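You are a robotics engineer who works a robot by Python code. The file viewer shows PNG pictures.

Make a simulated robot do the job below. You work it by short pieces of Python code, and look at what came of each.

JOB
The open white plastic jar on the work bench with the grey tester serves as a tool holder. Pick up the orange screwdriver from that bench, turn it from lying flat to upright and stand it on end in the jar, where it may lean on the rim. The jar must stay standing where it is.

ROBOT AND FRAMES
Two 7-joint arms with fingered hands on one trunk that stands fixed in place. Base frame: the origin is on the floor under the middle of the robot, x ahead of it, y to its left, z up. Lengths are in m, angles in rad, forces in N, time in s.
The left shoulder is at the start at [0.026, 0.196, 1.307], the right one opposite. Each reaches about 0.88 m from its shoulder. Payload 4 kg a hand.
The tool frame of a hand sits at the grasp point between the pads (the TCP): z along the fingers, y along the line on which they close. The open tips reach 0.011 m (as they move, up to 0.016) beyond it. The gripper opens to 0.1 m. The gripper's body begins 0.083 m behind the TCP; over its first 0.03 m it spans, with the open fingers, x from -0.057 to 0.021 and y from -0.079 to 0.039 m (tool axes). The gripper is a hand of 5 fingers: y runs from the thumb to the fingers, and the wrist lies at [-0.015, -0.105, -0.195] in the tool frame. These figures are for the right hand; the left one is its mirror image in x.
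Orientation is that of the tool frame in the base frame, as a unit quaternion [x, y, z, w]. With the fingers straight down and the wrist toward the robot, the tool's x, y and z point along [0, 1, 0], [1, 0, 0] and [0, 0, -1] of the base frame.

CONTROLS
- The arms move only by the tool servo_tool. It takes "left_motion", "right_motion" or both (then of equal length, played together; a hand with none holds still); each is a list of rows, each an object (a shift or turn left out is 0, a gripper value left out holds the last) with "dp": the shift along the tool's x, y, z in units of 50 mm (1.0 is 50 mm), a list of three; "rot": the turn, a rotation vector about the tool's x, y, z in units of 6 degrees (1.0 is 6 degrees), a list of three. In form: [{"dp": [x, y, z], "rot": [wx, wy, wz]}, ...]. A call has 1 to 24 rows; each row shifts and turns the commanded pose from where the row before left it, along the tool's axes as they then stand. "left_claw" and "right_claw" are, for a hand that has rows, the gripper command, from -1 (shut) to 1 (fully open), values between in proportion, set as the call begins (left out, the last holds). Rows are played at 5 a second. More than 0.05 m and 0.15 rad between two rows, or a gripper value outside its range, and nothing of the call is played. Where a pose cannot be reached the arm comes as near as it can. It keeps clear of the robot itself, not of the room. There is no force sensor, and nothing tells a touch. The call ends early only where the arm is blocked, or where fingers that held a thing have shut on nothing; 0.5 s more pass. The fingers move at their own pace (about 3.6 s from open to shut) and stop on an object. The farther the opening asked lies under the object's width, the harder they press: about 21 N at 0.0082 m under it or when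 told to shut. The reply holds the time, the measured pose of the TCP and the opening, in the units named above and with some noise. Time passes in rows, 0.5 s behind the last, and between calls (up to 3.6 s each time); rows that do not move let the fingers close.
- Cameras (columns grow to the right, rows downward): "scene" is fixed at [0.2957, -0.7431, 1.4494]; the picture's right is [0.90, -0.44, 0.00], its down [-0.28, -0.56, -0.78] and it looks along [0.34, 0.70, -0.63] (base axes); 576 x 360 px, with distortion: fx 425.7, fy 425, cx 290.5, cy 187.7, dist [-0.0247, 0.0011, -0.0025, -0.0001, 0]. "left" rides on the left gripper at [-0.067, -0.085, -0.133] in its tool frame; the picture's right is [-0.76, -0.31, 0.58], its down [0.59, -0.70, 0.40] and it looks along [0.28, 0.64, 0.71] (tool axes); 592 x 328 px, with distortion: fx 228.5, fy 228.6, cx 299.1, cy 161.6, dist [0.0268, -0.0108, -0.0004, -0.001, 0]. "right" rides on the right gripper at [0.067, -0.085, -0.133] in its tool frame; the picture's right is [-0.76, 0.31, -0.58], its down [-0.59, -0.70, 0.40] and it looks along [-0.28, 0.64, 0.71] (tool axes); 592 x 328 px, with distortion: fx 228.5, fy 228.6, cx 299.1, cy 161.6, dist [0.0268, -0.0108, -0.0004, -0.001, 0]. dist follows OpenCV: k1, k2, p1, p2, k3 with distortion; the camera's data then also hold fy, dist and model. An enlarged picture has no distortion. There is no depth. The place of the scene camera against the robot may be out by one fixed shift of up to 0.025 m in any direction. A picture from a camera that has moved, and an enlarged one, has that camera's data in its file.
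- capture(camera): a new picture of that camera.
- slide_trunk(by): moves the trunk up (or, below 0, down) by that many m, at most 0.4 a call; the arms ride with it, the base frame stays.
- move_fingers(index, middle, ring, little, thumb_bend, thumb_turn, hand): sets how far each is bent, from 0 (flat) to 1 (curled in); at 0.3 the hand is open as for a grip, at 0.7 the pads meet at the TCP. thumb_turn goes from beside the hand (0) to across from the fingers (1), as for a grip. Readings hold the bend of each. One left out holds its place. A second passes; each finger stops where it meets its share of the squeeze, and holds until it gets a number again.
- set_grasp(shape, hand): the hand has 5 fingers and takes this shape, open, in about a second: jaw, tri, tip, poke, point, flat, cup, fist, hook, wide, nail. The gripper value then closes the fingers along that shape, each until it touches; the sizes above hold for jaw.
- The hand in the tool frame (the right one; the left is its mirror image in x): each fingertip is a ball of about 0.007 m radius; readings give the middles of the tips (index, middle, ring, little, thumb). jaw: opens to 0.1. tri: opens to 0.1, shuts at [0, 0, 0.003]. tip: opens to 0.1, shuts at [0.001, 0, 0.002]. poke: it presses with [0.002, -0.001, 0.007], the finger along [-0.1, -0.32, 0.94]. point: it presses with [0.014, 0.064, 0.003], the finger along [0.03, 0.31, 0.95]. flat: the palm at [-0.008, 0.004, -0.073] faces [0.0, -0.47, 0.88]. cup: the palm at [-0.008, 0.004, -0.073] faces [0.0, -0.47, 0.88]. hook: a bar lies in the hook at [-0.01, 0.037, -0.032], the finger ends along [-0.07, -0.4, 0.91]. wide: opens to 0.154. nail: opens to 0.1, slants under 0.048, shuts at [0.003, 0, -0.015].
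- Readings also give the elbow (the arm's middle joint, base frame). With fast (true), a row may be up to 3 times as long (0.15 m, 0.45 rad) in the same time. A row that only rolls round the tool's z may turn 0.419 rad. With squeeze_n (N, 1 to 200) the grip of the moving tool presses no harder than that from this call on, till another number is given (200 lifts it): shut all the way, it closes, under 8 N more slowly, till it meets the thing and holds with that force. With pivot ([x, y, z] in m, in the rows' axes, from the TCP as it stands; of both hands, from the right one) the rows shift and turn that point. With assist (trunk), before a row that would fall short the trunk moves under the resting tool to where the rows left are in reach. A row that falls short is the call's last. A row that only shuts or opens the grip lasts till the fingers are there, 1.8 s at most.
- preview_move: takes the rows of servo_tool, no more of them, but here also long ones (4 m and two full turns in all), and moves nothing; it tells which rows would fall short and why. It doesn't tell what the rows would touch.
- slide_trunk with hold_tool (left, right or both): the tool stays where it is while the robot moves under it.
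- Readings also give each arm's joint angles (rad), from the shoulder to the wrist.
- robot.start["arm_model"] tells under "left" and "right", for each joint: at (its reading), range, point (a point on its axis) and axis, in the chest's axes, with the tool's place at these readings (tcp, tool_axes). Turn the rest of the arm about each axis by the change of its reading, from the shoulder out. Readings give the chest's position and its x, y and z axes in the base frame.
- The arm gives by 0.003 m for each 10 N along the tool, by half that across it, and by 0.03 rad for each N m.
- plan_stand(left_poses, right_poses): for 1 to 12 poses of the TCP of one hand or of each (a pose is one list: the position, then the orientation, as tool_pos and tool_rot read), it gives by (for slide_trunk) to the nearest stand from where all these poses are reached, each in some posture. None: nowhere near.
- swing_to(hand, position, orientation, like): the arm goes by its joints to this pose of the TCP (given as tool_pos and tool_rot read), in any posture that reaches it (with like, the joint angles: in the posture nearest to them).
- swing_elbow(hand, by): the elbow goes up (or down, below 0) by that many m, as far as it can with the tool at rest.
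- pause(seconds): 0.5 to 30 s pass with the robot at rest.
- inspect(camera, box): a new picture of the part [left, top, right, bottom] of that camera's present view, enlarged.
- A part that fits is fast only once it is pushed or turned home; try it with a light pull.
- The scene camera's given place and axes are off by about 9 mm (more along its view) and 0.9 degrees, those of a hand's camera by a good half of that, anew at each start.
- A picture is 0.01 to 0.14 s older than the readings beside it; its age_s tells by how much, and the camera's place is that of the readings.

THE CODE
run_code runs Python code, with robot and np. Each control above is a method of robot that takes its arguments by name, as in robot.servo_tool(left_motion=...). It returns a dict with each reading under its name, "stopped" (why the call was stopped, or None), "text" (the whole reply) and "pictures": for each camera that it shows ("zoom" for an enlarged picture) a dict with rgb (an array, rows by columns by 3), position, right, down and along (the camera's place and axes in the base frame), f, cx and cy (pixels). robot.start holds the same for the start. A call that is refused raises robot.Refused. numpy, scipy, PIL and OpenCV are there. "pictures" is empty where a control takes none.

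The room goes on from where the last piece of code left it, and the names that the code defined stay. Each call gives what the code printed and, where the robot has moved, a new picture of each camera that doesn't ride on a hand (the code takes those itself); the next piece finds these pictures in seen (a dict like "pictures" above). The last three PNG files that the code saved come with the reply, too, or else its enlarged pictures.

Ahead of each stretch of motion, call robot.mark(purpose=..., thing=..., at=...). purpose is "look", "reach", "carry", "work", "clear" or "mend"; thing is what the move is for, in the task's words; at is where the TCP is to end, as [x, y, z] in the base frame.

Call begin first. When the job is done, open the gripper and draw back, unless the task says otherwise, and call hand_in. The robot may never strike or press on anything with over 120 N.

Request:
begin()

```text
The code runs in /workdir/runs/start0.
t: 0.0
left_tool_pos: [0.52, -0.0441, 1.1704]
left_tool_rot: [0.707, 0.707, 0.0, -0.001]
left_gripper_width: 0.1001
left_shape: jaw
left_bend: [0.3, 0.3, 0.3, 0.3, 0.3, 0.98]
left_fingertips: [[-0.0054, 0.0553, 0.0], [0.0106, 0.057, 0.0042], [0.0272, 0.059, 0.0002], [0.0427, 0.0528, -0.0202], [-0.0009, -0.0577, 0.0032]]
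left_joint angles: [1.143, 0.127, -0.876, 1.827, 0.49, -2.009, 1.016]
left_elbow: [0.3441, 0.2146, 1.1755]
right_tool_pos: [0.3083, -0.3837, 1.1337]
right_tool_rot: [0.707, 0.707, 0.0, 0.0]
right_gripper_width: 0.0998
right_shape: jaw
right_bend: [0.3, 0.3, 0.3, 0.3, 0.3, 0.98]
right_fingertips: [[0.0065, 0.0548, -0.0003], [-0.0111, 0.0569, 0.0047], [-0.0276, 0.057, 0.0002], [-0.0428, 0.0529, -0.0208], [0.0006, -0.0576, 0.0033]]
right_joint angles: [0.185, 2.538, -0.766, 2.491, 0.398, -0.11, 1.812]
right_elbow: [0.0034, -0.4076, 1.5763]
trunk travel left (down, up): [-0.504, 0.243]
chest position: [0.0069, -0.0009, 1.3068]
chest axes: [[0.9998, -0.0002, -0.0202], [0.0002, 1.0, 0.0001], [0.0202, -0.0001, 0.9998]]
at 0 s; pictures: scene
```

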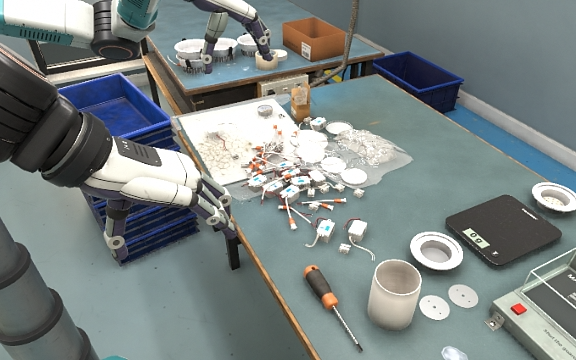

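```python
import numpy as np, json
from PIL import Image
print(robot.start.keys())
p=robot.start['pictures']['scene']
print({k:v for k,v in p.items() if k!='rgb'})
print(robot.start['arm_model'])
r=robot.capture(camera='right'); Image.fromarray(r['pictures']['right']['rgb']).resize((1184,656)).save('r0.png')
R0=r['pictures']['right']; print({k:v for k,v in R0.items() if k!='rgb'})
r=robot.capture(camera='left'); Image.fromarray(r['pictures']['left']['rgb']).resize((1184,656)).save('l0.png')
L0=r['pictures']['left']; print({k:v for k,v in L0.items() if k!='rgb'})
z=robot.inspect(camera='scene',box=[280,240,440,360]); Z0=z['pictures']['zoom']; Image.fromarray(Z0['rgb']).save('z0.png'); print({k:v for k,v in Z0.items() if k!='rgb'},Z0['rgb'].shape)
```

```text
dict_keys(['stopped', 'text', 't', 'left_tool_pos', 'left_tool_rot', 'left_gripper_width', 'left_shape', 'left_bend', 'left_fingertips', 'left_joint angles', 'left_elbow', 'right_tool_pos', 'right_tool_rot', 'right_gripper_width', 'right_shape', 'right_bend', 'right_fingertips', 'right_joint angles', 'right_elbow', 'trunk travel left (down, up)', 'chest position', 'chest axes', 'pictures', 'arm_model'])
{'position': array([ 0.2957, -0.7431,  1.4494]), 'right': array([ 0.8962, -0.4437,  0.    ]), 'down': array([-0.2793, -0.5642, -0.777 ]), 'along': array([ 0.3447,  0.6963, -0.6295]), 'f': 425.7, 'cx': 290.5, 'cy': 187.7, 'fy': 425.0, 'dist': array([-0.0247,  0.0011, -0.0025, -0.0001,  0.    ]), 'model': 'radial', 'age_s': 0.05}
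{'left': {'at': [1.14354, 0.12811, -0.87668, 1.82719, 0.49009, -2.00852, 1.01596], 'range': [[-1.15192, 2.96706], [-0.40143, 2.56563], [-2.56563, 2.56563], [0.03491, 2.51327], [-2.86234, 2.86234], [-2.00713, 2.00713], [-3.00197, 3.00197]], 'point': [[0.0195, 0.1254, 0.0003], [0.0195, 0.1964, 0.0003], [0.1125, 0.2095, -0.042], [0.3401, 0.217, -0.1242], [0.381, 0.1368, -0.0684], [0.4055, -0.029, 0.0669], [0.4394, -0.029, 0.0236]], 'axis': [[0.0, -1.0, 0.0001], [0.4141, 0.0001, 0.9102], [-0.9028, -0.1277, 0.4107], [-0.2439, -0.6346, -0.7334], [-0.1137, 0.7697, -0.6282], [-0.6685, -0.5271, -0.5247], [-0.6175, 0.0, 0.7866]], 'slides': [False, False, False, False, False, False, False], 'tcp': [0.5145, -0.044, -0.1259], 'tool_axes': [[-0.0002, 1.0, -0.0002], [0.9998, 0.0002, 0.0197], [0.0197, -0.0002, -0.9998]]}, 'right': {'at': [0.18466, 2.53806, -0.76585, 2.49111, 0.39794, -0.10961, 1.81113], 'range': [[-1.15192, 2.96706], [-0.40143, 2.56563], [-2.56563, 2.56563], [0.03491, 2.51327], [-2.86234, 2.86234], [-2.00713, 2.00713], [-3.00197, 3.00197]], 'point': [[0.0195, -0.125, 0.0003], [0.0195, -0.196, 0.0003], [0.0039, -0.2545, 0.0836], [-0.0087, -0.4082, 0.2703], [0.0676, -0.4217, 0.1982], [0.1954, -0.3988, 0.0263], [0.2294, -0.3989, -0.0169]], 'axis': [[0.0, -1.0, 0.0001], [-0.9829, 0.0, -0.184], [-0.1515, -0.5675, 0.8093], [0.606, 0.5935, 0.5296], [0.5935, 0.106, -0.7978], [0.7639, 0.2379, 0.5998], [0.6176, -0.0002, -0.7865]], 'slides': [False, False, False, False, False, False, False], 'tcp': [0.3045, -0.3839, -0.1665], 'tool_axes': [[0.0002, 1.0, -0.0001], [0.9998, -0.0002, 0.0199], [0.0199, -0.0001, -0.9998]]}}
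{'position': array([ 0.2237, -0.3156,  1.2665]), 'right': array([ 0.3052, -0.7577,  0.5769]), 'down': array([-0.7046, -0.5873, -0.3984]), 'along': array([ 0.6406, -0.2848, -0.713 ]), 'f': 228.5, 'cx': 299.1, 'cy': 161.6, 'fy': 228.6, 'dist': array([ 0.0268, -0.0108, -0.0004, -0.001 ,  0.    ]), 'model': 'radial', 'age_s': 0.025}
{'position': array([ 0.4343, -0.1112,  1.3036]), 'right': array([-0.308 , -0.757 , -0.5762]), 'down': array([-0.7037,  0.5888, -0.3976]), 'along': array([ 0.6402,  0.283 , -0.7142]), 'f': 228.5, 'cx': 299.1, 'cy': 161.6, 'fy': 228.6, 'dist': array([ 0.0268, -0.0108, -0.0004, -0.001 ,  0.    ]), 'model': 'radial', 'age_s': 0.039}
{'position': array([ 0.2957, -0.7431,  1.4494]), 'right': array([ 0.8962, -0.4437,  0.    ]), 'down': array([-0.2793, -0.5642, -0.777 ]), 'along': array([ 0.3447,  0.6963, -0.6295]), 'f': 1250.2, 'cx': 81.8, 'cy': -154.2, 'age_s': 0.05} (358, 576, 3)
at 0 s; pictures: r0.png, l0.png, z0.png
```

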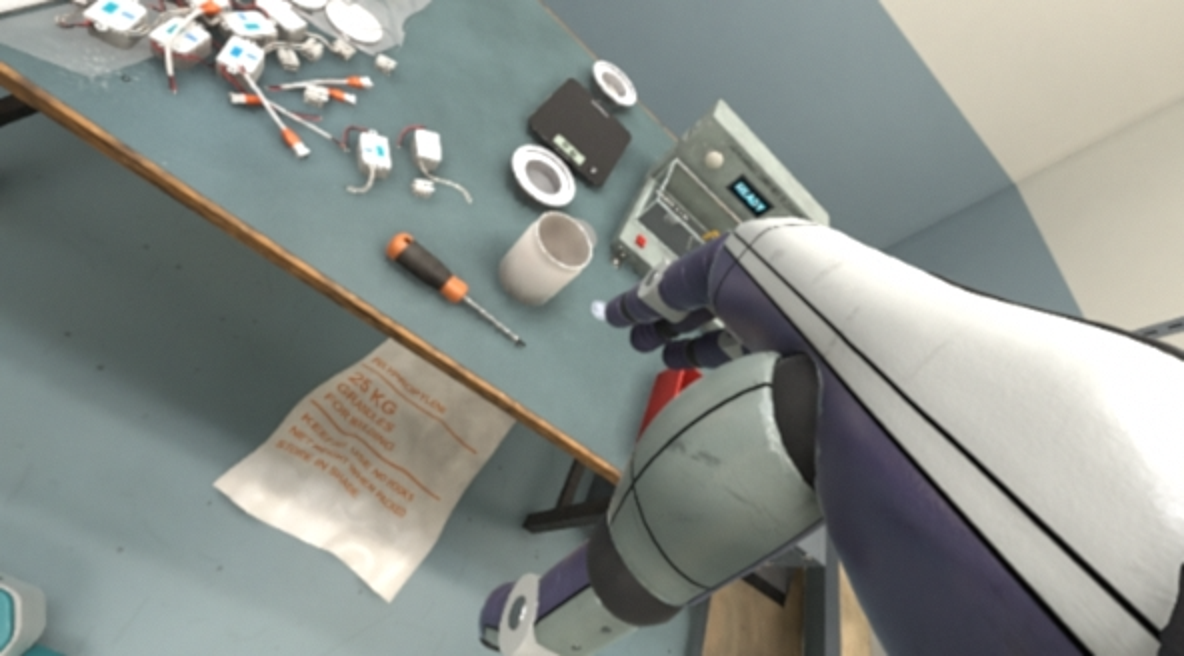

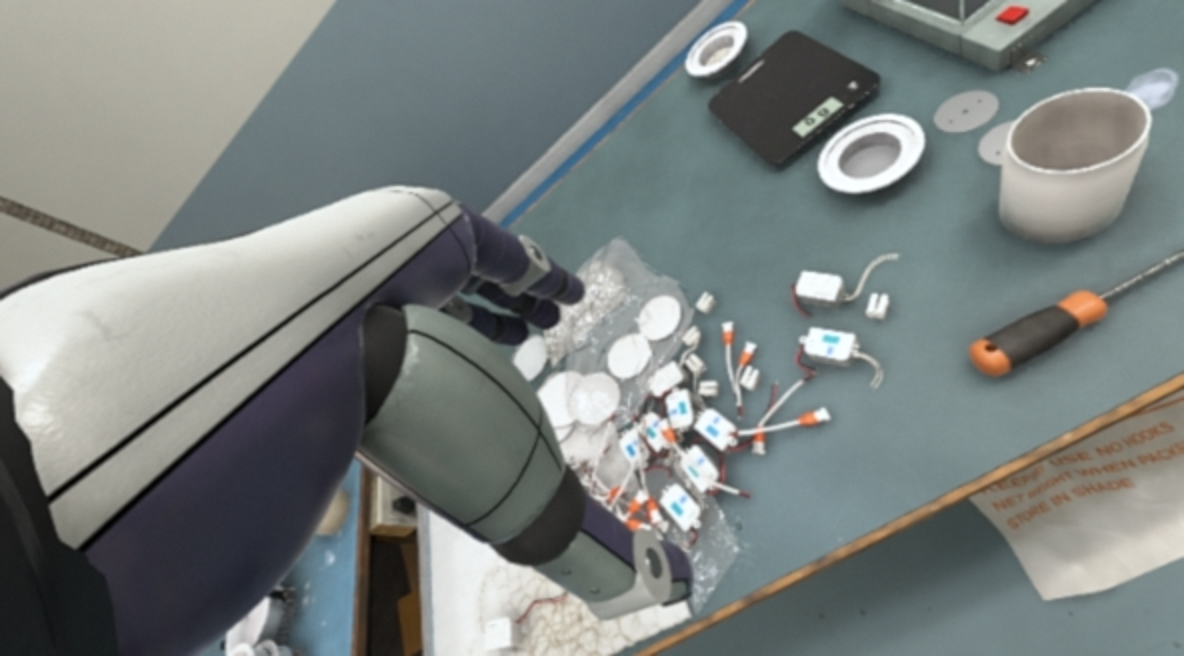

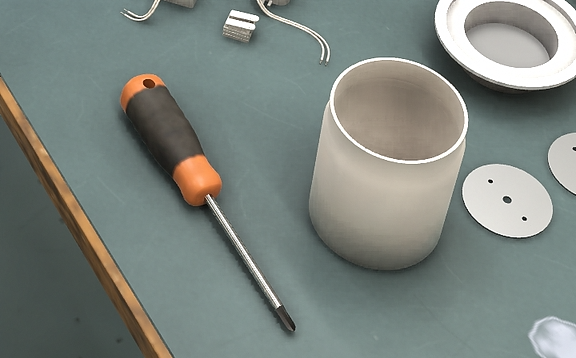

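```python
def zoom(cam,box,name,sc=2):
    z=robot.inspect(camera=cam,box=box)['pictures']['zoom']
    im=Image.fromarray(z['rgb']); im.resize((im.width*sc,im.height*sc),Image.LANCZOS).save(name)
    print(name,z['rgb'].shape,{k:v for k,v in z.items() if k!='rgb'})
    return z
ZR=zoom('right',[180,90,320,180],'zr.png')
ZL=zoom('left',[440,20,592,200],'zl.png')
ZS=zoom('scene',[290,245,430,360],'zs.png')
```

```text
zr.png (328, 592, 3) {'position': array([ 0.2237, -0.3156,  1.2665]), 'right': array([ 0.3052, -0.7577,  0.5769]), 'down': array([-0.7046, -0.5873, -0.3984]), 'along': array([ 0.6406, -0.2848, -0.713 ]), 'f': 835.0, 'cx': 473.7, 'cy': 260.8, 'age_s': 0.025}
zl.png (328, 592, 3) {'position': array([ 0.4343, -0.1112,  1.3036]), 'right': array([-0.308 , -0.757 , -0.5762]), 'down': array([-0.7037,  0.5888, -0.3976]), 'along': array([ 0.6402,  0.283 , -0.7142]), 'f': 420.6, 'cx': 35.4, 'cy': 257.9, 'age_s': 0.039}
zs.png (358, 576, 3) {'position': array([ 0.2957, -0.7431,  1.4494]), 'right': array([ 0.8962, -0.4437,  0.    ]), 'down': array([-0.2793, -0.5642, -0.777 ]), 'along': array([ 0.3447,  0.6963, -0.6295]), 'f': 1304.7, 'cx': 73.0, 'cy': -176.3, 'age_s': 0.05}
at 0 s; pictures: zr.png, zl.png, zs.png
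```

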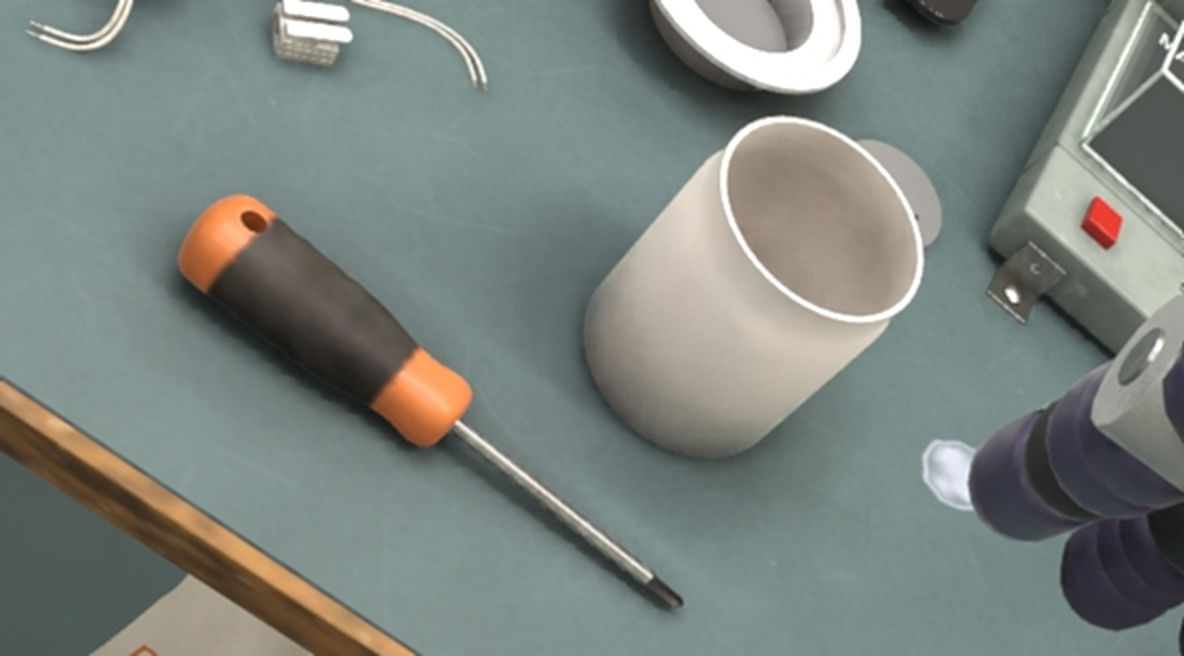

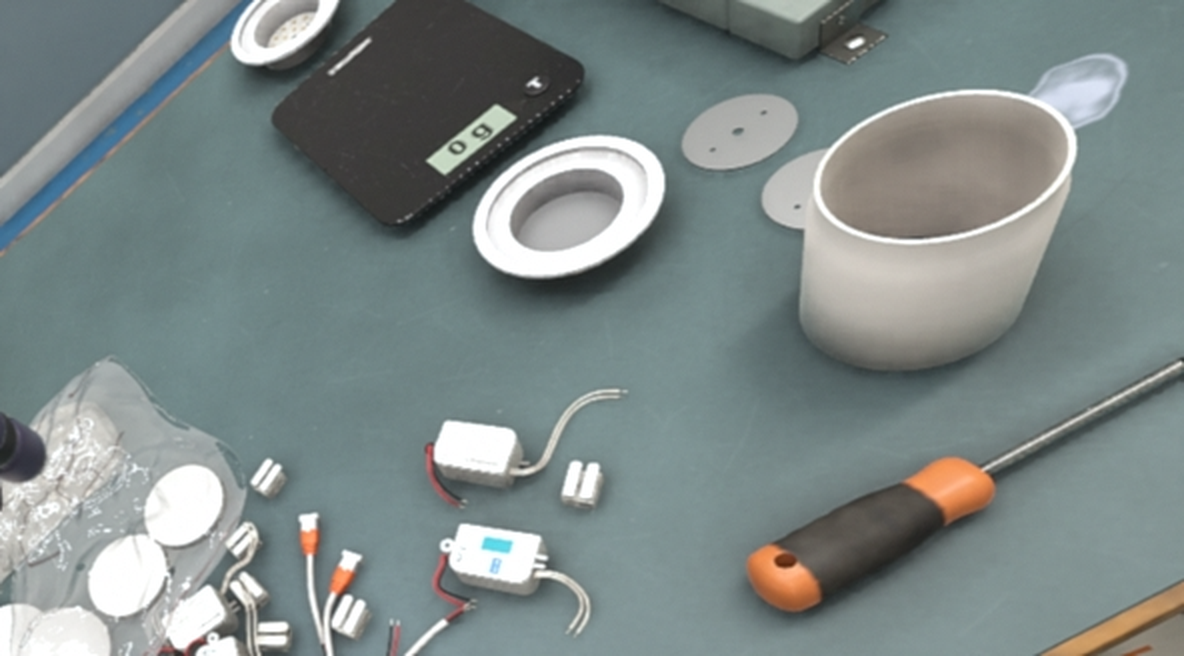

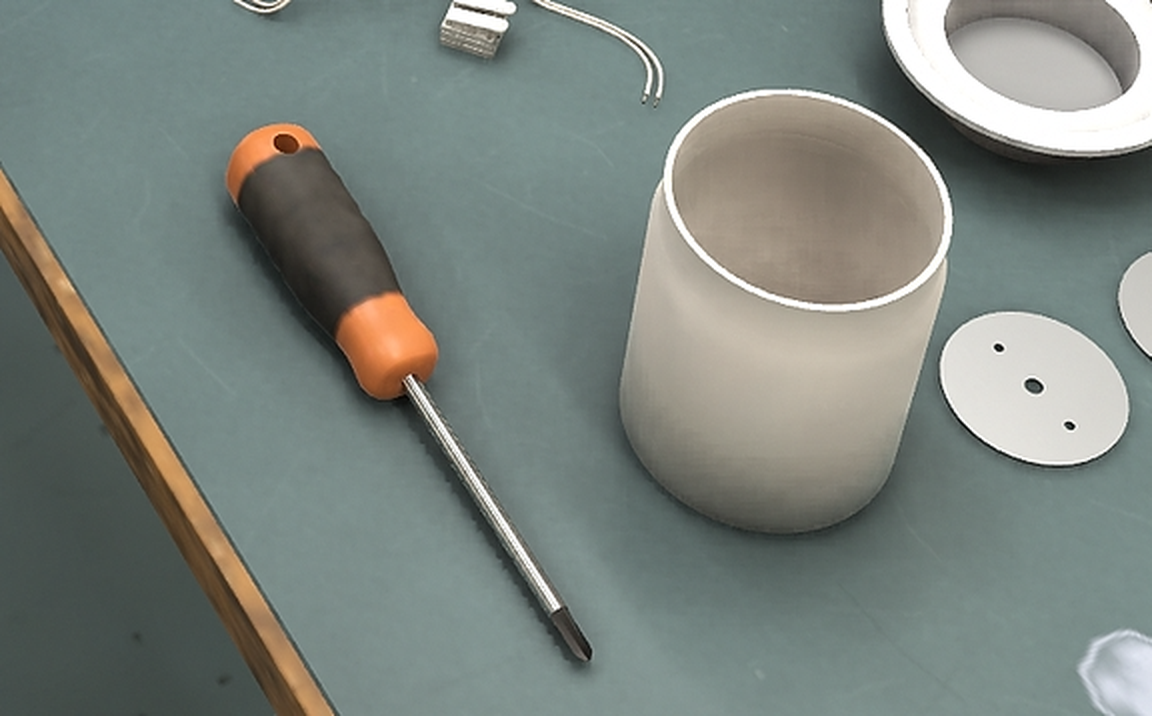

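```python
import cv2
from scipy.spatial.transform import Rotation as Rot
from scipy.optimize import least_squares
def ray(c,u,v,sc=2):
    u=(u+0.5)/sc-0.5; v=(v+0.5)/sc-0.5
    if 'dist' in c:
        K=np.array([[c['f'],0,c['cx']],[0,c['fy'],c['cy']],[0,0,1]])
        x,y=cv2.undistortPoints(np.array([[[u,v]]],float),K,np.array(c['dist']))[0,0]
    else:
        x=(u-c['cx'])/c['f']; y=(v-c['cy'])/c['f']
    d=np.array(c['along'])+x*np.array(c['right'])+y*np.array(c['down'])
    return np.array(c['position']),d/np.linalg.norm(d)
def tri(rs):
    A=np.zeros((3,3));b=np.zeros(3)
    for o,d in rs:
        M=np.eye(3)-np.outer(d,d);A+=M;b+=M@o
    P=np.linalg.solve(A,b)
    return P,[round(float(np.linalg.norm(np.cross(P-o,d))),4) for o,d in rs]
def proj(c,P,sc=2):
    P=np.atleast_2d(P)-c['position']
    x=P@c['right']/(P@c['along']); y=P@c['down']/(P@c['along'])
    if 'dist' in c:
        k1,k2,p1,p2,k3=c['dist']; r2=x*x+y*y; f=1+k1*r2+k2*r2**2
        x,y=x*f+2*p1*x*y+p2*(r2+2*x*x), y*f+p1*(r2+2*y*y)+2*p2*x*y
    return (np.stack([c['f']*x+c['cx'],c.get('fy',c['f'])*y+c['cy']],1)+0.5)*sc-0.5
def onz(r,z):
    o,d=r; return o+d*(z-o[2])/d[2]
np.set_printoptions(precision=4,suppress=True)
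F={'hole':[(ZR,254,221),(ZL,785,560),(ZS,286,143)],
'neck':[(ZR,455,425),(ZL,985,471),(ZS,409,380)],
'tip':[(ZR,682,604),(ZS,588,659)],
'wire':[(ZR,481,87),(ZL,624,395),(ZS,651,103)],
'wire2':[(ZR,30,28),(ZL,573,633)],
'brk':[(ZR,1013,296),(ZL,855,43)],
'dh':[(ZL,797,207),(ZS,999,347)]}
for k,v in F.items():
    rs=[ray(*a) for a in v]
    print(k,tri(rs), tri(rs[:2]) if len(rs)>2 else '')
```

```text
hole (array([ 0.5853, -0.2481,  0.7738]), [0.009, 0.0061, 0.0066]) (array([ 0.5742, -0.2452,  0.7907]), [0.0048, 0.0048])
neck (array([ 0.5782, -0.34  ,  0.7602]), [0.0099, 0.0066, 0.0075]) (array([ 0.5677, -0.3351,  0.7745]), [0.0061, 0.0061])
tip (array([ 0.587 , -0.4382,  0.7382]), [0.0053, 0.0053]) 
wire (array([ 0.7263, -0.2682,  0.7441]), [0.0071, 0.0046, 0.0034]) (array([ 0.7144, -0.2653,  0.7592]), [0.0041, 0.0041])
wire2 (array([ 0.605 , -0.1498,  0.762 ]), [0.0052, 0.0052]) 
brk (array([ 0.8287, -0.5074,  0.7567]), [0.0047, 0.0047]) 
dh (array([ 0.76  , -0.4124,  0.757 ]), [0.0006, 0.0006])
at 0 s; pictures: none, as the robot has not moved
```

```python
ZR2=zoom('right',[220,10,380,150],'zr.png')
ZL2=zoom('left',[330,0,540,110],'zl.png')
ZS2=zoom('scene',[390,170,576,340],'zs.png')
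```

```text
zr.png (328, 592, 3) {'position': array([ 0.2237, -0.3156,  1.2665]), 'right': array([ 0.3052, -0.7577,  0.5769]), 'down': array([-0.7046, -0.5873, -0.3984]), 'along': array([ 0.6406, -0.2848, -0.713 ]), 'f': 541.6, 'cx': 293.6, 'cy': 355.3, 'age_s': 0.025}
zl.png (328, 592, 3) {'position': array([ 0.4343, -0.1112,  1.3036]), 'right': array([-0.308 , -0.757 , -0.5762]), 'down': array([-0.7037,  0.5888, -0.3976]), 'along': array([ 0.6402,  0.283 , -0.7142]), 'f': 652.6, 'cx': -87.6, 'cy': 464.4, 'age_s': 0.039}
zs.png (358, 576, 3) {'position': array([ 0.2957, -0.7431,  1.4494]), 'right': array([ 0.8962, -0.4437,  0.    ]), 'down': array([-0.2793, -0.5642, -0.777 ]), 'along': array([ 0.3447,  0.6963, -0.6295]), 'f': 879.8, 'cx': -56.9, 'cy': 36.5, 'age_s': 0.05}
at 0 s; pictures: zr.png, zl.png, zs.png
```

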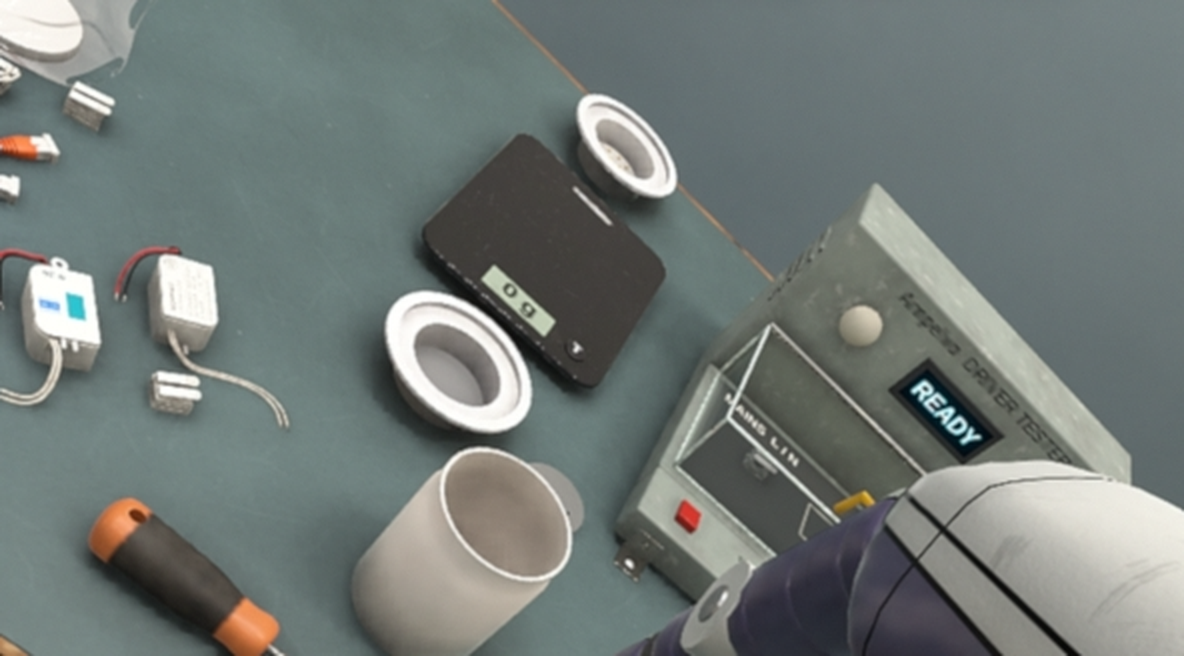

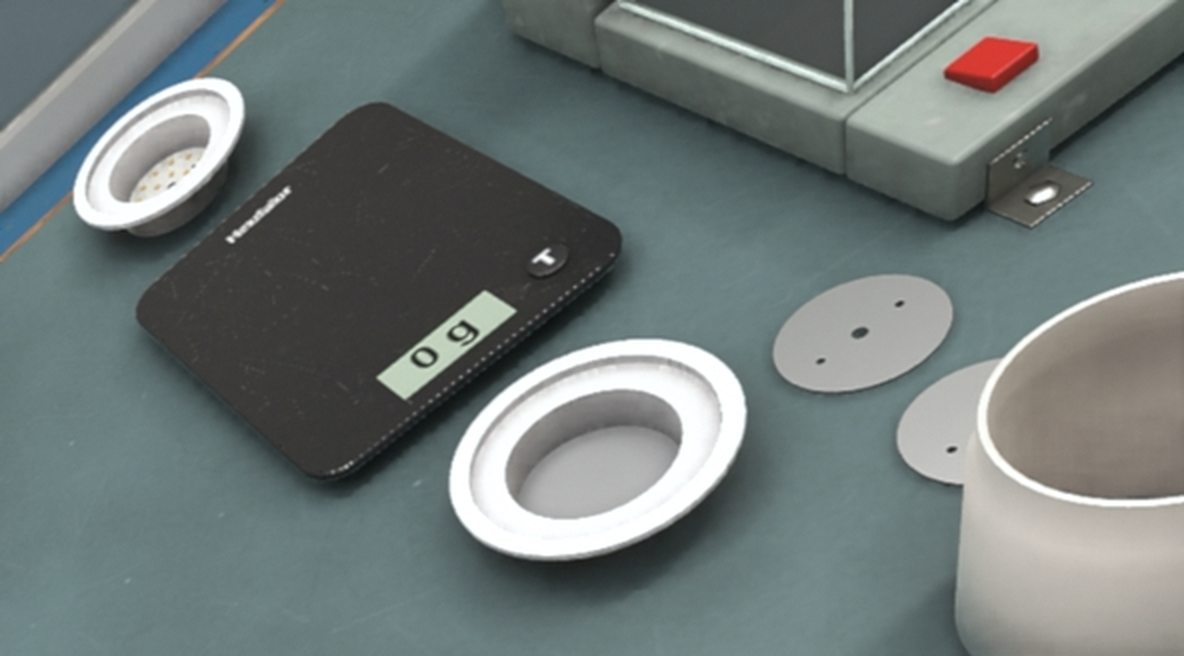

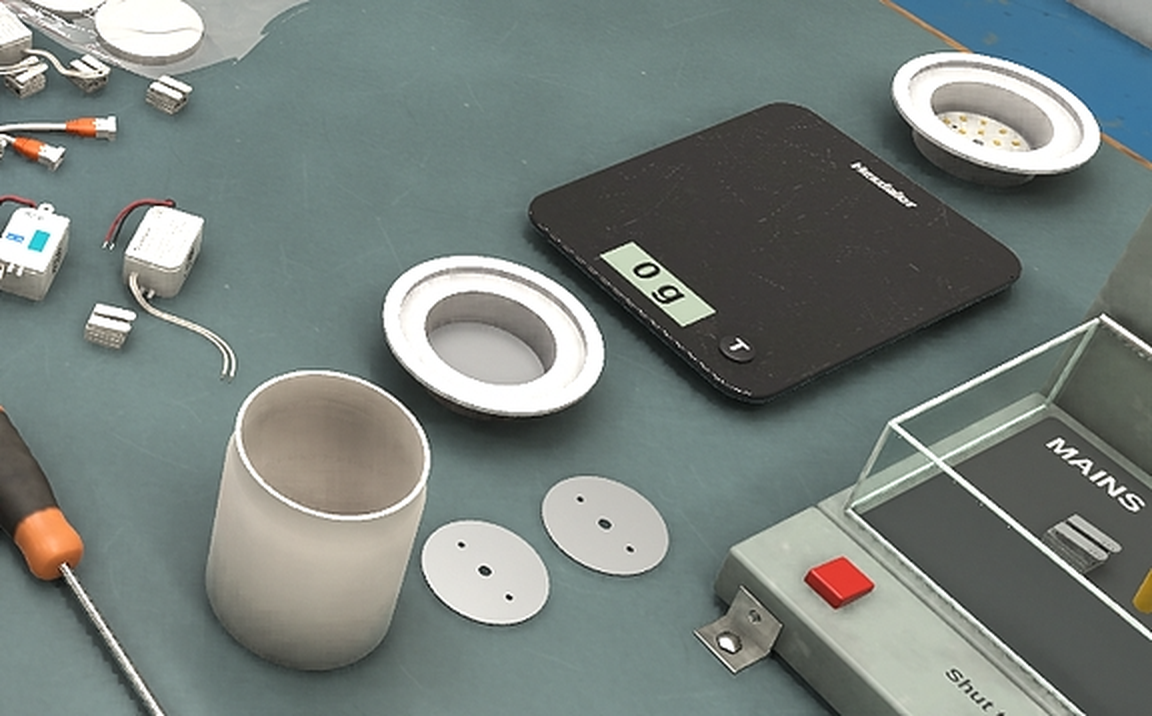

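```python
ZR3=zoom('right',[80,10,250,110],'zr.png')
ZL3=zoom('left',[320,120,470,260],'zl.png')
ZS3=zoom('scene',[240,160,390,270],'zs.png')
```

```text
zr.png (328, 592, 3) {'position': array([ 0.2237, -0.3156,  1.2665]), 'right': array([ 0.3052, -0.7577,  0.5769]), 'down': array([-0.7046, -0.5873, -0.3984]), 'along': array([ 0.6406, -0.2848, -0.713 ]), 'f': 756.2, 'cx': 732.0, 'cy': 495.5, 'age_s': 0.025}
zl.png (328, 592, 3) {'position': array([ 0.4343, -0.1112,  1.3036]), 'right': array([-0.308 , -0.757 , -0.5762]), 'down': array([-0.7037,  0.5888, -0.3976]), 'along': array([ 0.6402,  0.283 , -0.7142]), 'f': 537.5, 'cx': 72.2, 'cy': 97.7, 'age_s': 0.039}
zs.png (358, 576, 3) {'position': array([ 0.2957, -0.7431,  1.4494]), 'right': array([ 0.8962, -0.4437,  0.    ]), 'down': array([-0.2793, -0.5642, -0.777 ]), 'along': array([ 0.3447,  0.6963, -0.6295]), 'f': 1380.0, 'cx': 208.1, 'cy': 89.7, 'age_s': 0.05}
at 0 s; pictures: zr.png, zl.png, zs.png
```

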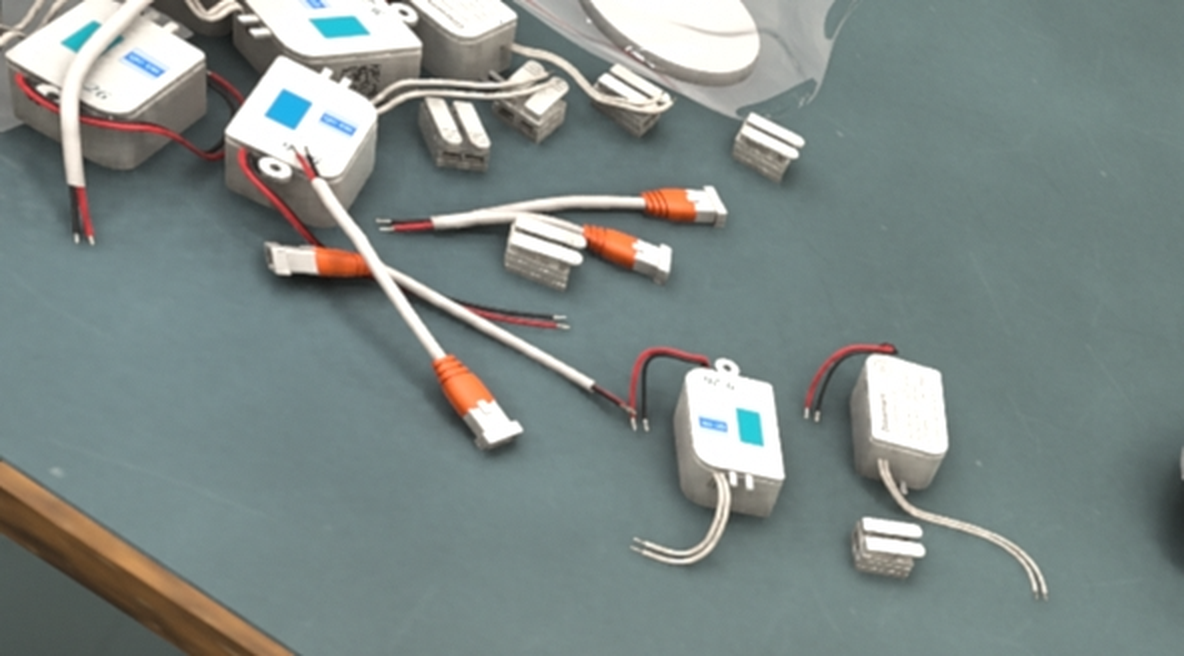

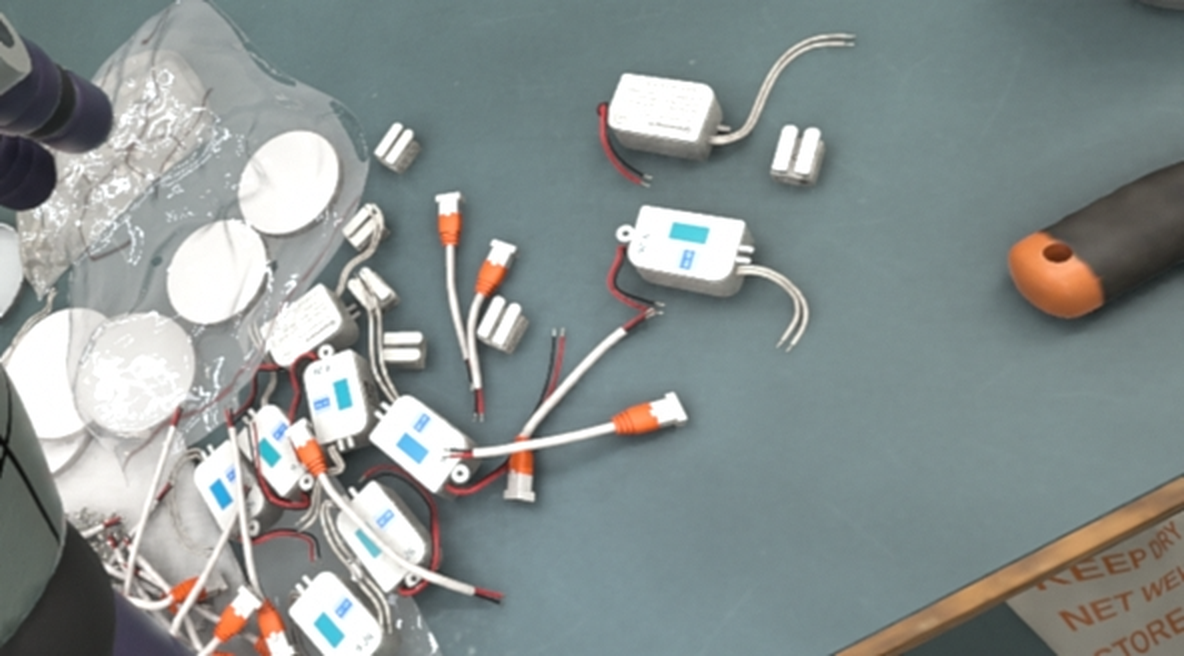

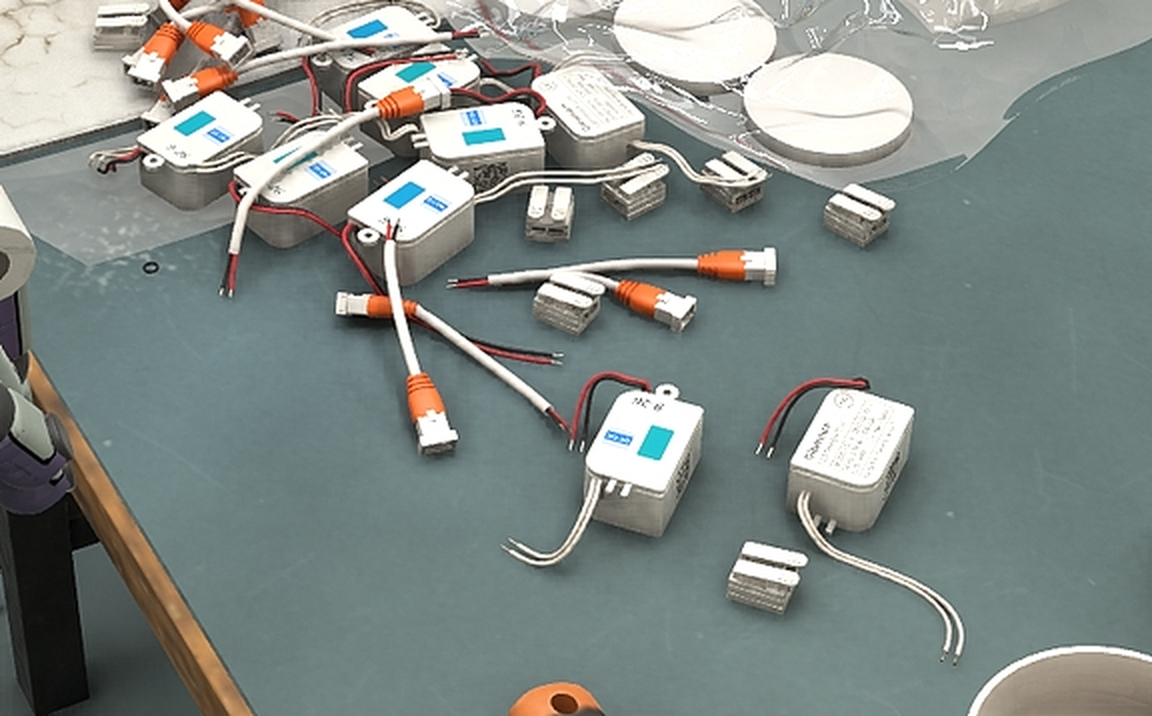

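```python
for c in (ZR,ZR2,ZR3,R0): c['cam']='R'
for c in (ZL,ZL2,ZL3,L0): c['cam']='L'
S0=dict(robot.start['pictures']['scene'])
for c in (ZS,ZS2,ZS3,S0): c['cam']='S'
F={'hole':[(ZR,254,221),(ZL,785,560),(ZS,286,143)],
'neck':[(ZR,455,425),(ZS,409,380)],
'tip':[(ZR,682,604),(ZS,588,659)],
'blk':[(ZR,650,580),(ZS,558,612)],
'wire':[(ZR3,1042,598),(ZL3,854,40),(ZS3,949,661)],
'wire2':[(ZR3,633,544),(ZL3,783,349),(ZS3,506,543)],
'brk':[(ZR,1013,296),(ZL2,1042,194),(ZS2,729,643)],
'dh':[(ZL2,952,450),(ZS,999,347)],
'd2a':[(ZL2,821,361),(ZS2,580,499)],
'd2b':[(ZL2,859,332),(ZS2,604,524)],
'd2c':[(ZL2,899,303),(ZS2,629,549)],
'T':[(ZR2,576,348),(ZL2,546,257),(ZS2,738,346)],
'lcd1':[(ZR2,481,281),(ZL2,405,400),(ZS2,600,256)],
'lcd2':[(ZR2,495,265),(ZL2,376,377),(ZS2,633,242)],
'lcd3':[(ZR2,556,321),(ZL2,486,290),(ZS2,716,312)],
'lcd4':[(ZR2,543,337),(ZL2,517,310),(ZS2,683,327)],
'red':[(ZR,1104,219),(ZL2,992,59),(ZS2,841,578)],
'teal':[(ZR3,750,427),(ZL3,690,233),(ZS3,655,442)],
'ring':[(ZR3,726,368),(ZL3,625,234),(ZS3,667,391)],
'blue':[(ZR3,287,109),(ZL3,412,448),(ZS3,404,195)],
'ring2':[(ZR3,274,167),(ZL3,460,473),(ZS3,368,236)],
'w3':[(ZR3,567,321),(ZL3,559,329),(ZS3,562,358)],
'w4':[(ZR3,84,242),(ZL3,502,598),(ZS3,226,295)],
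'w5':[(ZR3,812,418),(ZL3,649,181),(ZS3,763,454)],
}
def adj(c,x):
    i='RLS'.index(c['cam']); dx=x[6*i:6*i+6]
    M=np.stack([c['right'],c['down'],c['along']],1)
    M2=M@Rot.from_rotvec(dx[3:]).as_matrix()
    d=dict(c); d['position']=c['position']+M@dx[:3]; d['right'],d['down'],d['along']=M2.T
    return d
flat=['dh','d2a','d2b','d2c']
flat2=['wire','wire2','w3','w5']
def BA(F,known=[],verbose=True):
    names=list(F)
    P0=np.array([tri([ray(*a) for a in F[k]])[0] for k in names])
    sig=np.array([.003,.003,.004]+[.006]*3+[.003,.003,.004]+[.006]*3+[.012,.012,.014]+[.01]*3)
    def res(x):
        out=list(x[:18]/sig); P=x[18:].reshape(-1,3)
        for k,p in zip(names,P):
            for c,u,v in F[k]:
                out+=list((proj(adj(c,x),p)[0]-[u,v])/2.0)
        for p,c,u,v,s in known:
            out+=list((proj(adj(c,x),p)[0]-[u,v])/s)
        zf=np.mean([P[names.index(k)][2] for k in flat])
        for k in flat: out.append((P[names.index(k)][2]-zf)/0.0005)
        for k in flat2: out.append((P[names.index(k)][2]-zf)/0.002)
        return np.array(out)
    s=least_squares(res,np.r_[np.zeros(18),P0.ravel()],loss='soft_l1',x_scale=0.01)
    C=np.linalg.inv(s.jac.T@s.jac); sd=np.sqrt(np.diag(C))
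    if verbose:
        print(s.cost); print(s.x[:18].reshape(3,6))
        for k,p,e in zip(names,s.x[18:].reshape(-1,3),sd[18:].reshape(-1,3)): print(k,p,e)
    return s.x[:18],dict(zip(names,s.x[18:].reshape(-1,3)))
X,PT=BA(F)
A=zoom('scene',[90,150,250,275],'a.png');A['cam']='S'
B=zoom('scene',[180,0,300,85],'b.png');B['cam']='S'
C=zoom('right',[220,110,400,328],'c.png');C['cam']='R'
from PIL import ImageDraw
def tips(s,h):
    return np.array(s[h+'_tool_pos'])+Rot.from_quat(s[h+'_tool_rot']).apply(s[h+'_fingertips'])
def draw(name,c,P,rad=0.007,X_=None):
    im=Image.open(name).convert('RGB'); d=ImageDraw.Draw(im)
    for cc,col in ((c,'red'),(adj(c,X if X_ is None else X_),'lime')):
        for p,uv in zip(P,proj(cc,P)):
            r=2*c['f']*rad/((p-c['position'])@c['along'])
            if r>0: d.ellipse([uv[0]-r,uv[1]-r,uv[0]+r,uv[1]+r],outline=col)
    im.save(name)
draw('a.png',A,tips(robot.start,'right'));draw('b.png',B,tips(robot.start,'left'));draw('c.png',C,tips(robot.start,'right'))
```

```text
8.883447304138386
[[ 0.0022 -0.0009  0.0026  0.0015 -0.0005 -0.0036]
 [ 0.0002  0.0026  0.0006 -0.0037 -0.0013  0.0059]
 [-0.024  -0.0056 -0.026   0.0101  0.0066  0.0118]]
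hole [ 0.5732 -0.2437  0.7894] [0.0061 0.0035 0.0099]
neck [ 0.5686 -0.3326  0.7694] [0.0063 0.0043 0.0103]
tip [ 0.5676 -0.4352  0.7622] [0.0064 0.0057 0.0104]
blk [ 0.567  -0.4198  0.7646] [0.0063 0.0054 0.0104]
wire [ 0.7122 -0.2645  0.759 ] [0.0086 0.0039 0.0108]
wire2 [ 0.6048 -0.1471  0.7589] [0.0067 0.0037 0.0107]
brk [ 0.8228 -0.5026  0.7599] [0.0112 0.0072 0.0111]
dh [ 0.7508 -0.4041  0.7598] [0.0095 0.0055 0.0109]
d2a [ 0.8216 -0.41    0.7598] [0.0109 0.0057 0.0109]
d2b [ 0.8216 -0.4265  0.7598] [0.011  0.0059 0.0109]
d2c [ 0.8213 -0.4431  0.7598] [0.011  0.0062 0.0109]
T [ 0.9529 -0.3825  0.7792] [0.0136 0.0056 0.0109]
lcd1 [ 0.9416 -0.2967  0.7751] [0.0133 0.0047 0.011 ]
lcd2 [ 0.9663 -0.297   0.7759] [0.0139 0.0047 0.0111]
lcd3 [ 0.9646 -0.3579  0.7764] [0.0138 0.0053 0.011 ]
lcd4 [ 0.9407 -0.3576  0.7758] [0.0133 0.0053 0.011 ]
red [ 0.8627 -0.5148  0.7988] [0.0119 0.0074 0.0103]
teal [ 0.6646 -0.1479  0.7827] [0.0077 0.0038 0.0103]
ring [ 0.6834 -0.1252  0.7804] [0.0081 0.004  0.0105]
blue [0.6494 0.0206 0.7814] [0.0076 0.0059 0.0109]
ring2 [0.6262 0.0059 0.7802] [0.0072 0.0056 0.0107]
w3 [ 0.6702 -0.0718  0.7597] [0.0079 0.0046 0.011 ]
w4 [0.5724 0.0235 0.7572] [0.0063 0.0058 0.0111]
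w5 [ 0.7103 -0.1514  0.7597] [0.0086 0.0039 0.0109]
a.png (358, 576, 3) {'position': array([ 0.2957, -0.7431,  1.4494]), 'right': array([ 0.8962, -0.4437,  0.    ]), 'down': array([-0.2793, -0.5642, -0.777 ]), 'along': array([ 0.3447,  0.6963, -0.6295]), 'f': 1209.7, 'cx': 632.4, 'cy': 107.2, 'age_s': 0.05}
b.png (358, 576, 3) {'position': array([ 0.2957, -0.7431,  1.4494]), 'right': array([ 0.8962, -0.4437,  0.    ]), 'down': array([-0.2793, -0.5642, -0.777 ]), 'along': array([ 0.3447,  0.6963, -0.6295]), 'f': 1781.5, 'cx': 500.1, 'cy': 788.6, 'age_s': 0.05}
c.png (328, 592, 3) {'position': array([ 0.2237, -0.3156,  1.2665]), 'right': array([ 0.3052, -0.7577,  0.5769]), 'down': array([-0.7046, -0.5873, -0.3984]), 'along': array([ 0.6406, -0.2848, -0.713 ]), 'f': 346.9, 'cx': 279.3, 'cy': 78.1, 'age_s': 0.025}
at 0 s; pictures: a.png, b.png, c.png
```

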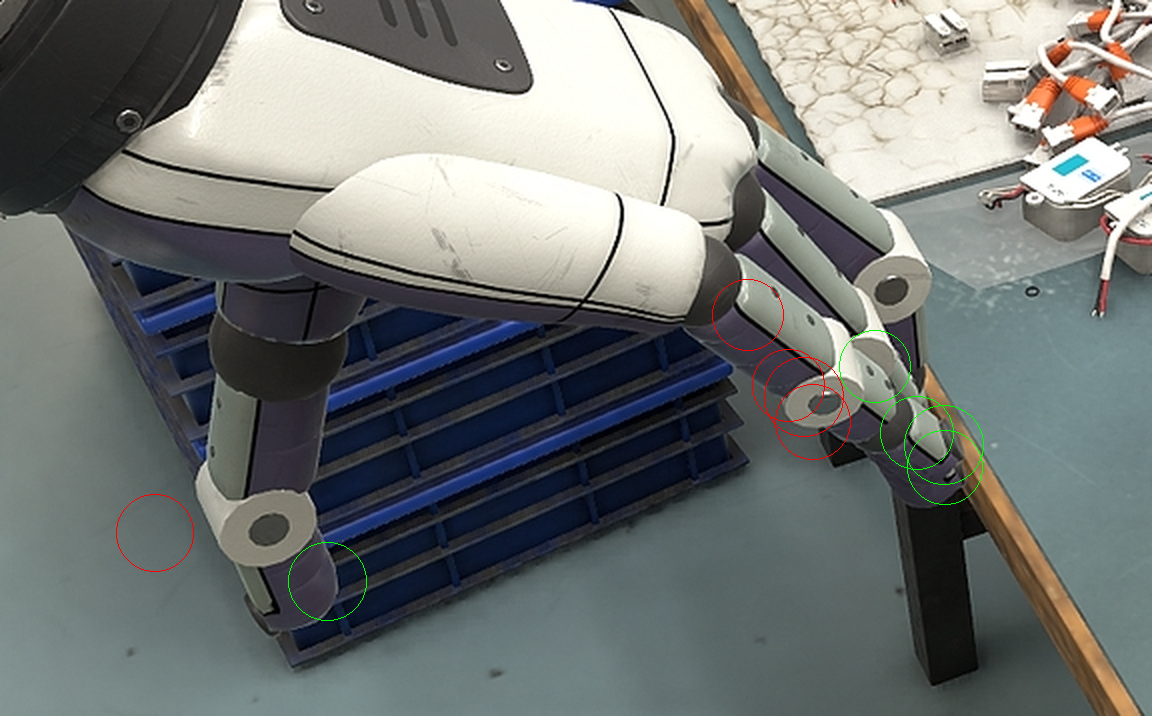

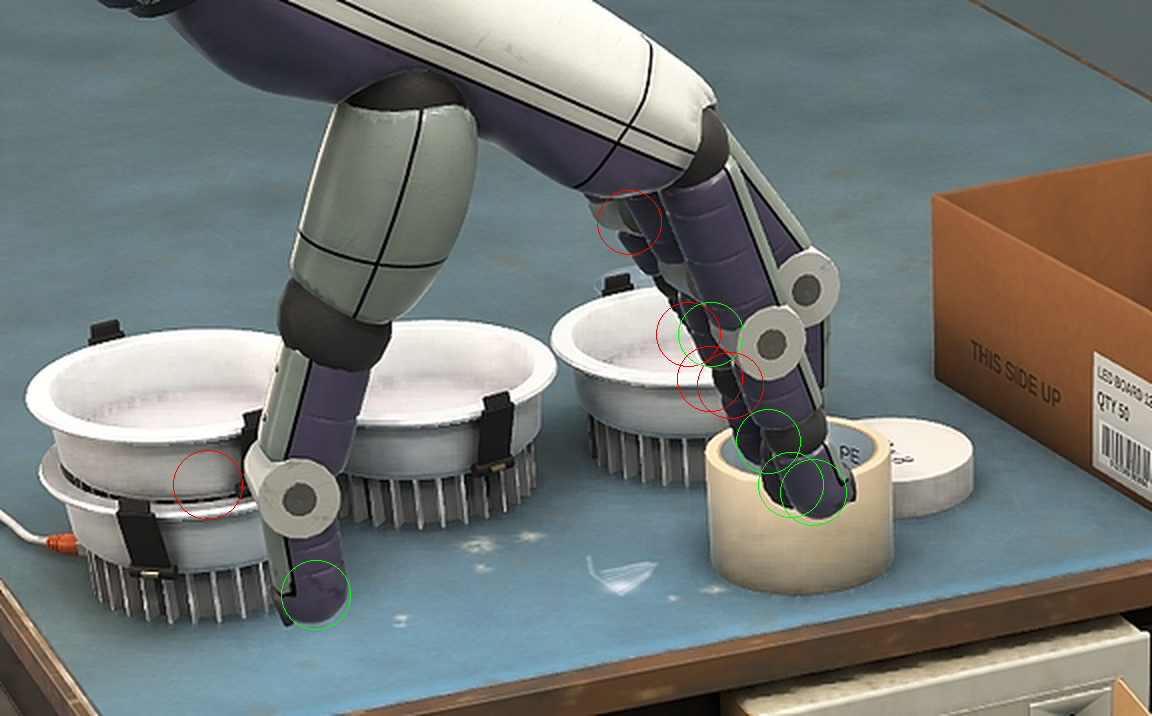

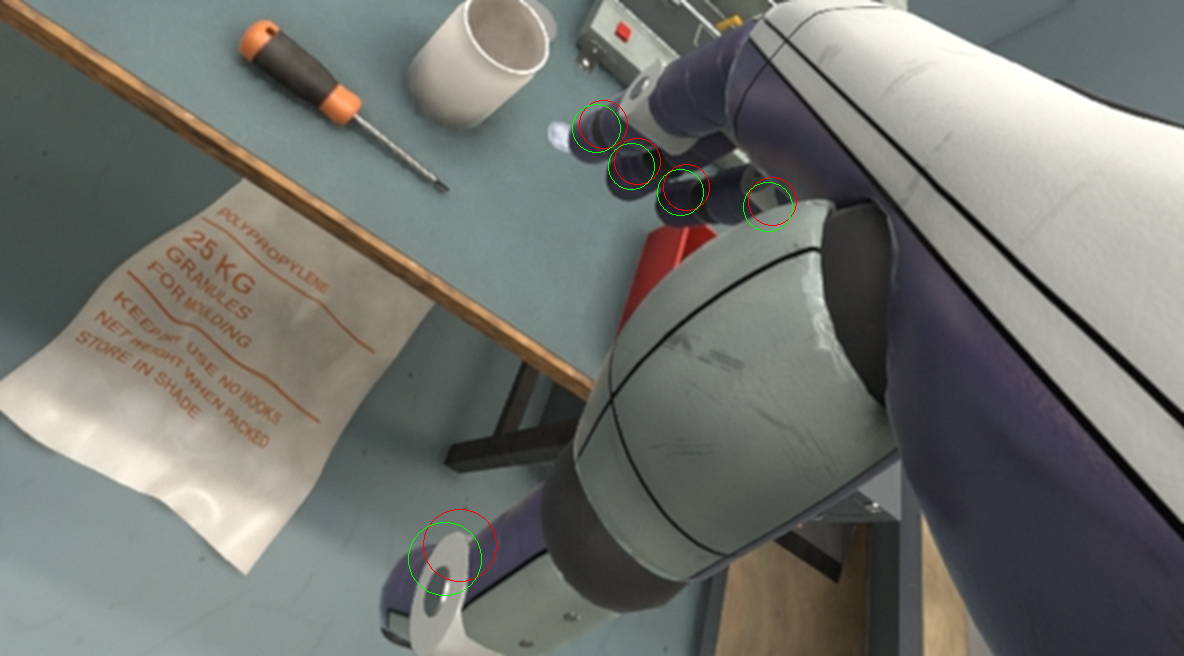

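```python
D=zoom('left',[200,110,380,328],'d.png');D['cam']='L'
C2=zoom('right',[285,130,385,195],'c2.png');C2['cam']='R'
C3=zoom('right',[220,265,320,328],'c3.png');C3['cam']='R'
draw('d.png',D,tips(robot.start,'left'));draw('c2.png',C2,tips(robot.start,'right'));draw('c3.png',C3,tips(robot.start,'right'))
```

```text
d.png (328, 592, 3) {'position': array([ 0.4343, -0.1112,  1.3036]), 'right': array([-0.308 , -0.757 , -0.5762]), 'down': array([-0.7037,  0.5888, -0.3976]), 'along': array([ 0.6402,  0.283 , -0.7142]), 'f': 346.9, 'cx': 309.3, 'cy': 78.1, 'age_s': 0.039}
c2.png (328, 592, 3) {'position': array([ 0.2237, -0.3156,  1.2665]), 'right': array([ 0.3052, -0.7577,  0.5769]), 'down': array([-0.7046, -0.5873, -0.3984]), 'along': array([ 0.6406, -0.2848, -0.713 ]), 'f': 1155.3, 'cx': 115.0, 'cy': 159.4, 'age_s': 0.025}
c3.png (328, 592, 3) {'position': array([ 0.2237, -0.3156,  1.2665]), 'right': array([ 0.3052, -0.7577,  0.5769]), 'down': array([-0.7046, -0.5873, -0.3984]), 'along': array([ 0.6406, -0.2848, -0.713 ]), 'f': 1208.9, 'cx': 448.0, 'cy': -543.0, 'age_s': 0.025}
at 0 s; pictures: d.png, c2.png, c3.png
```

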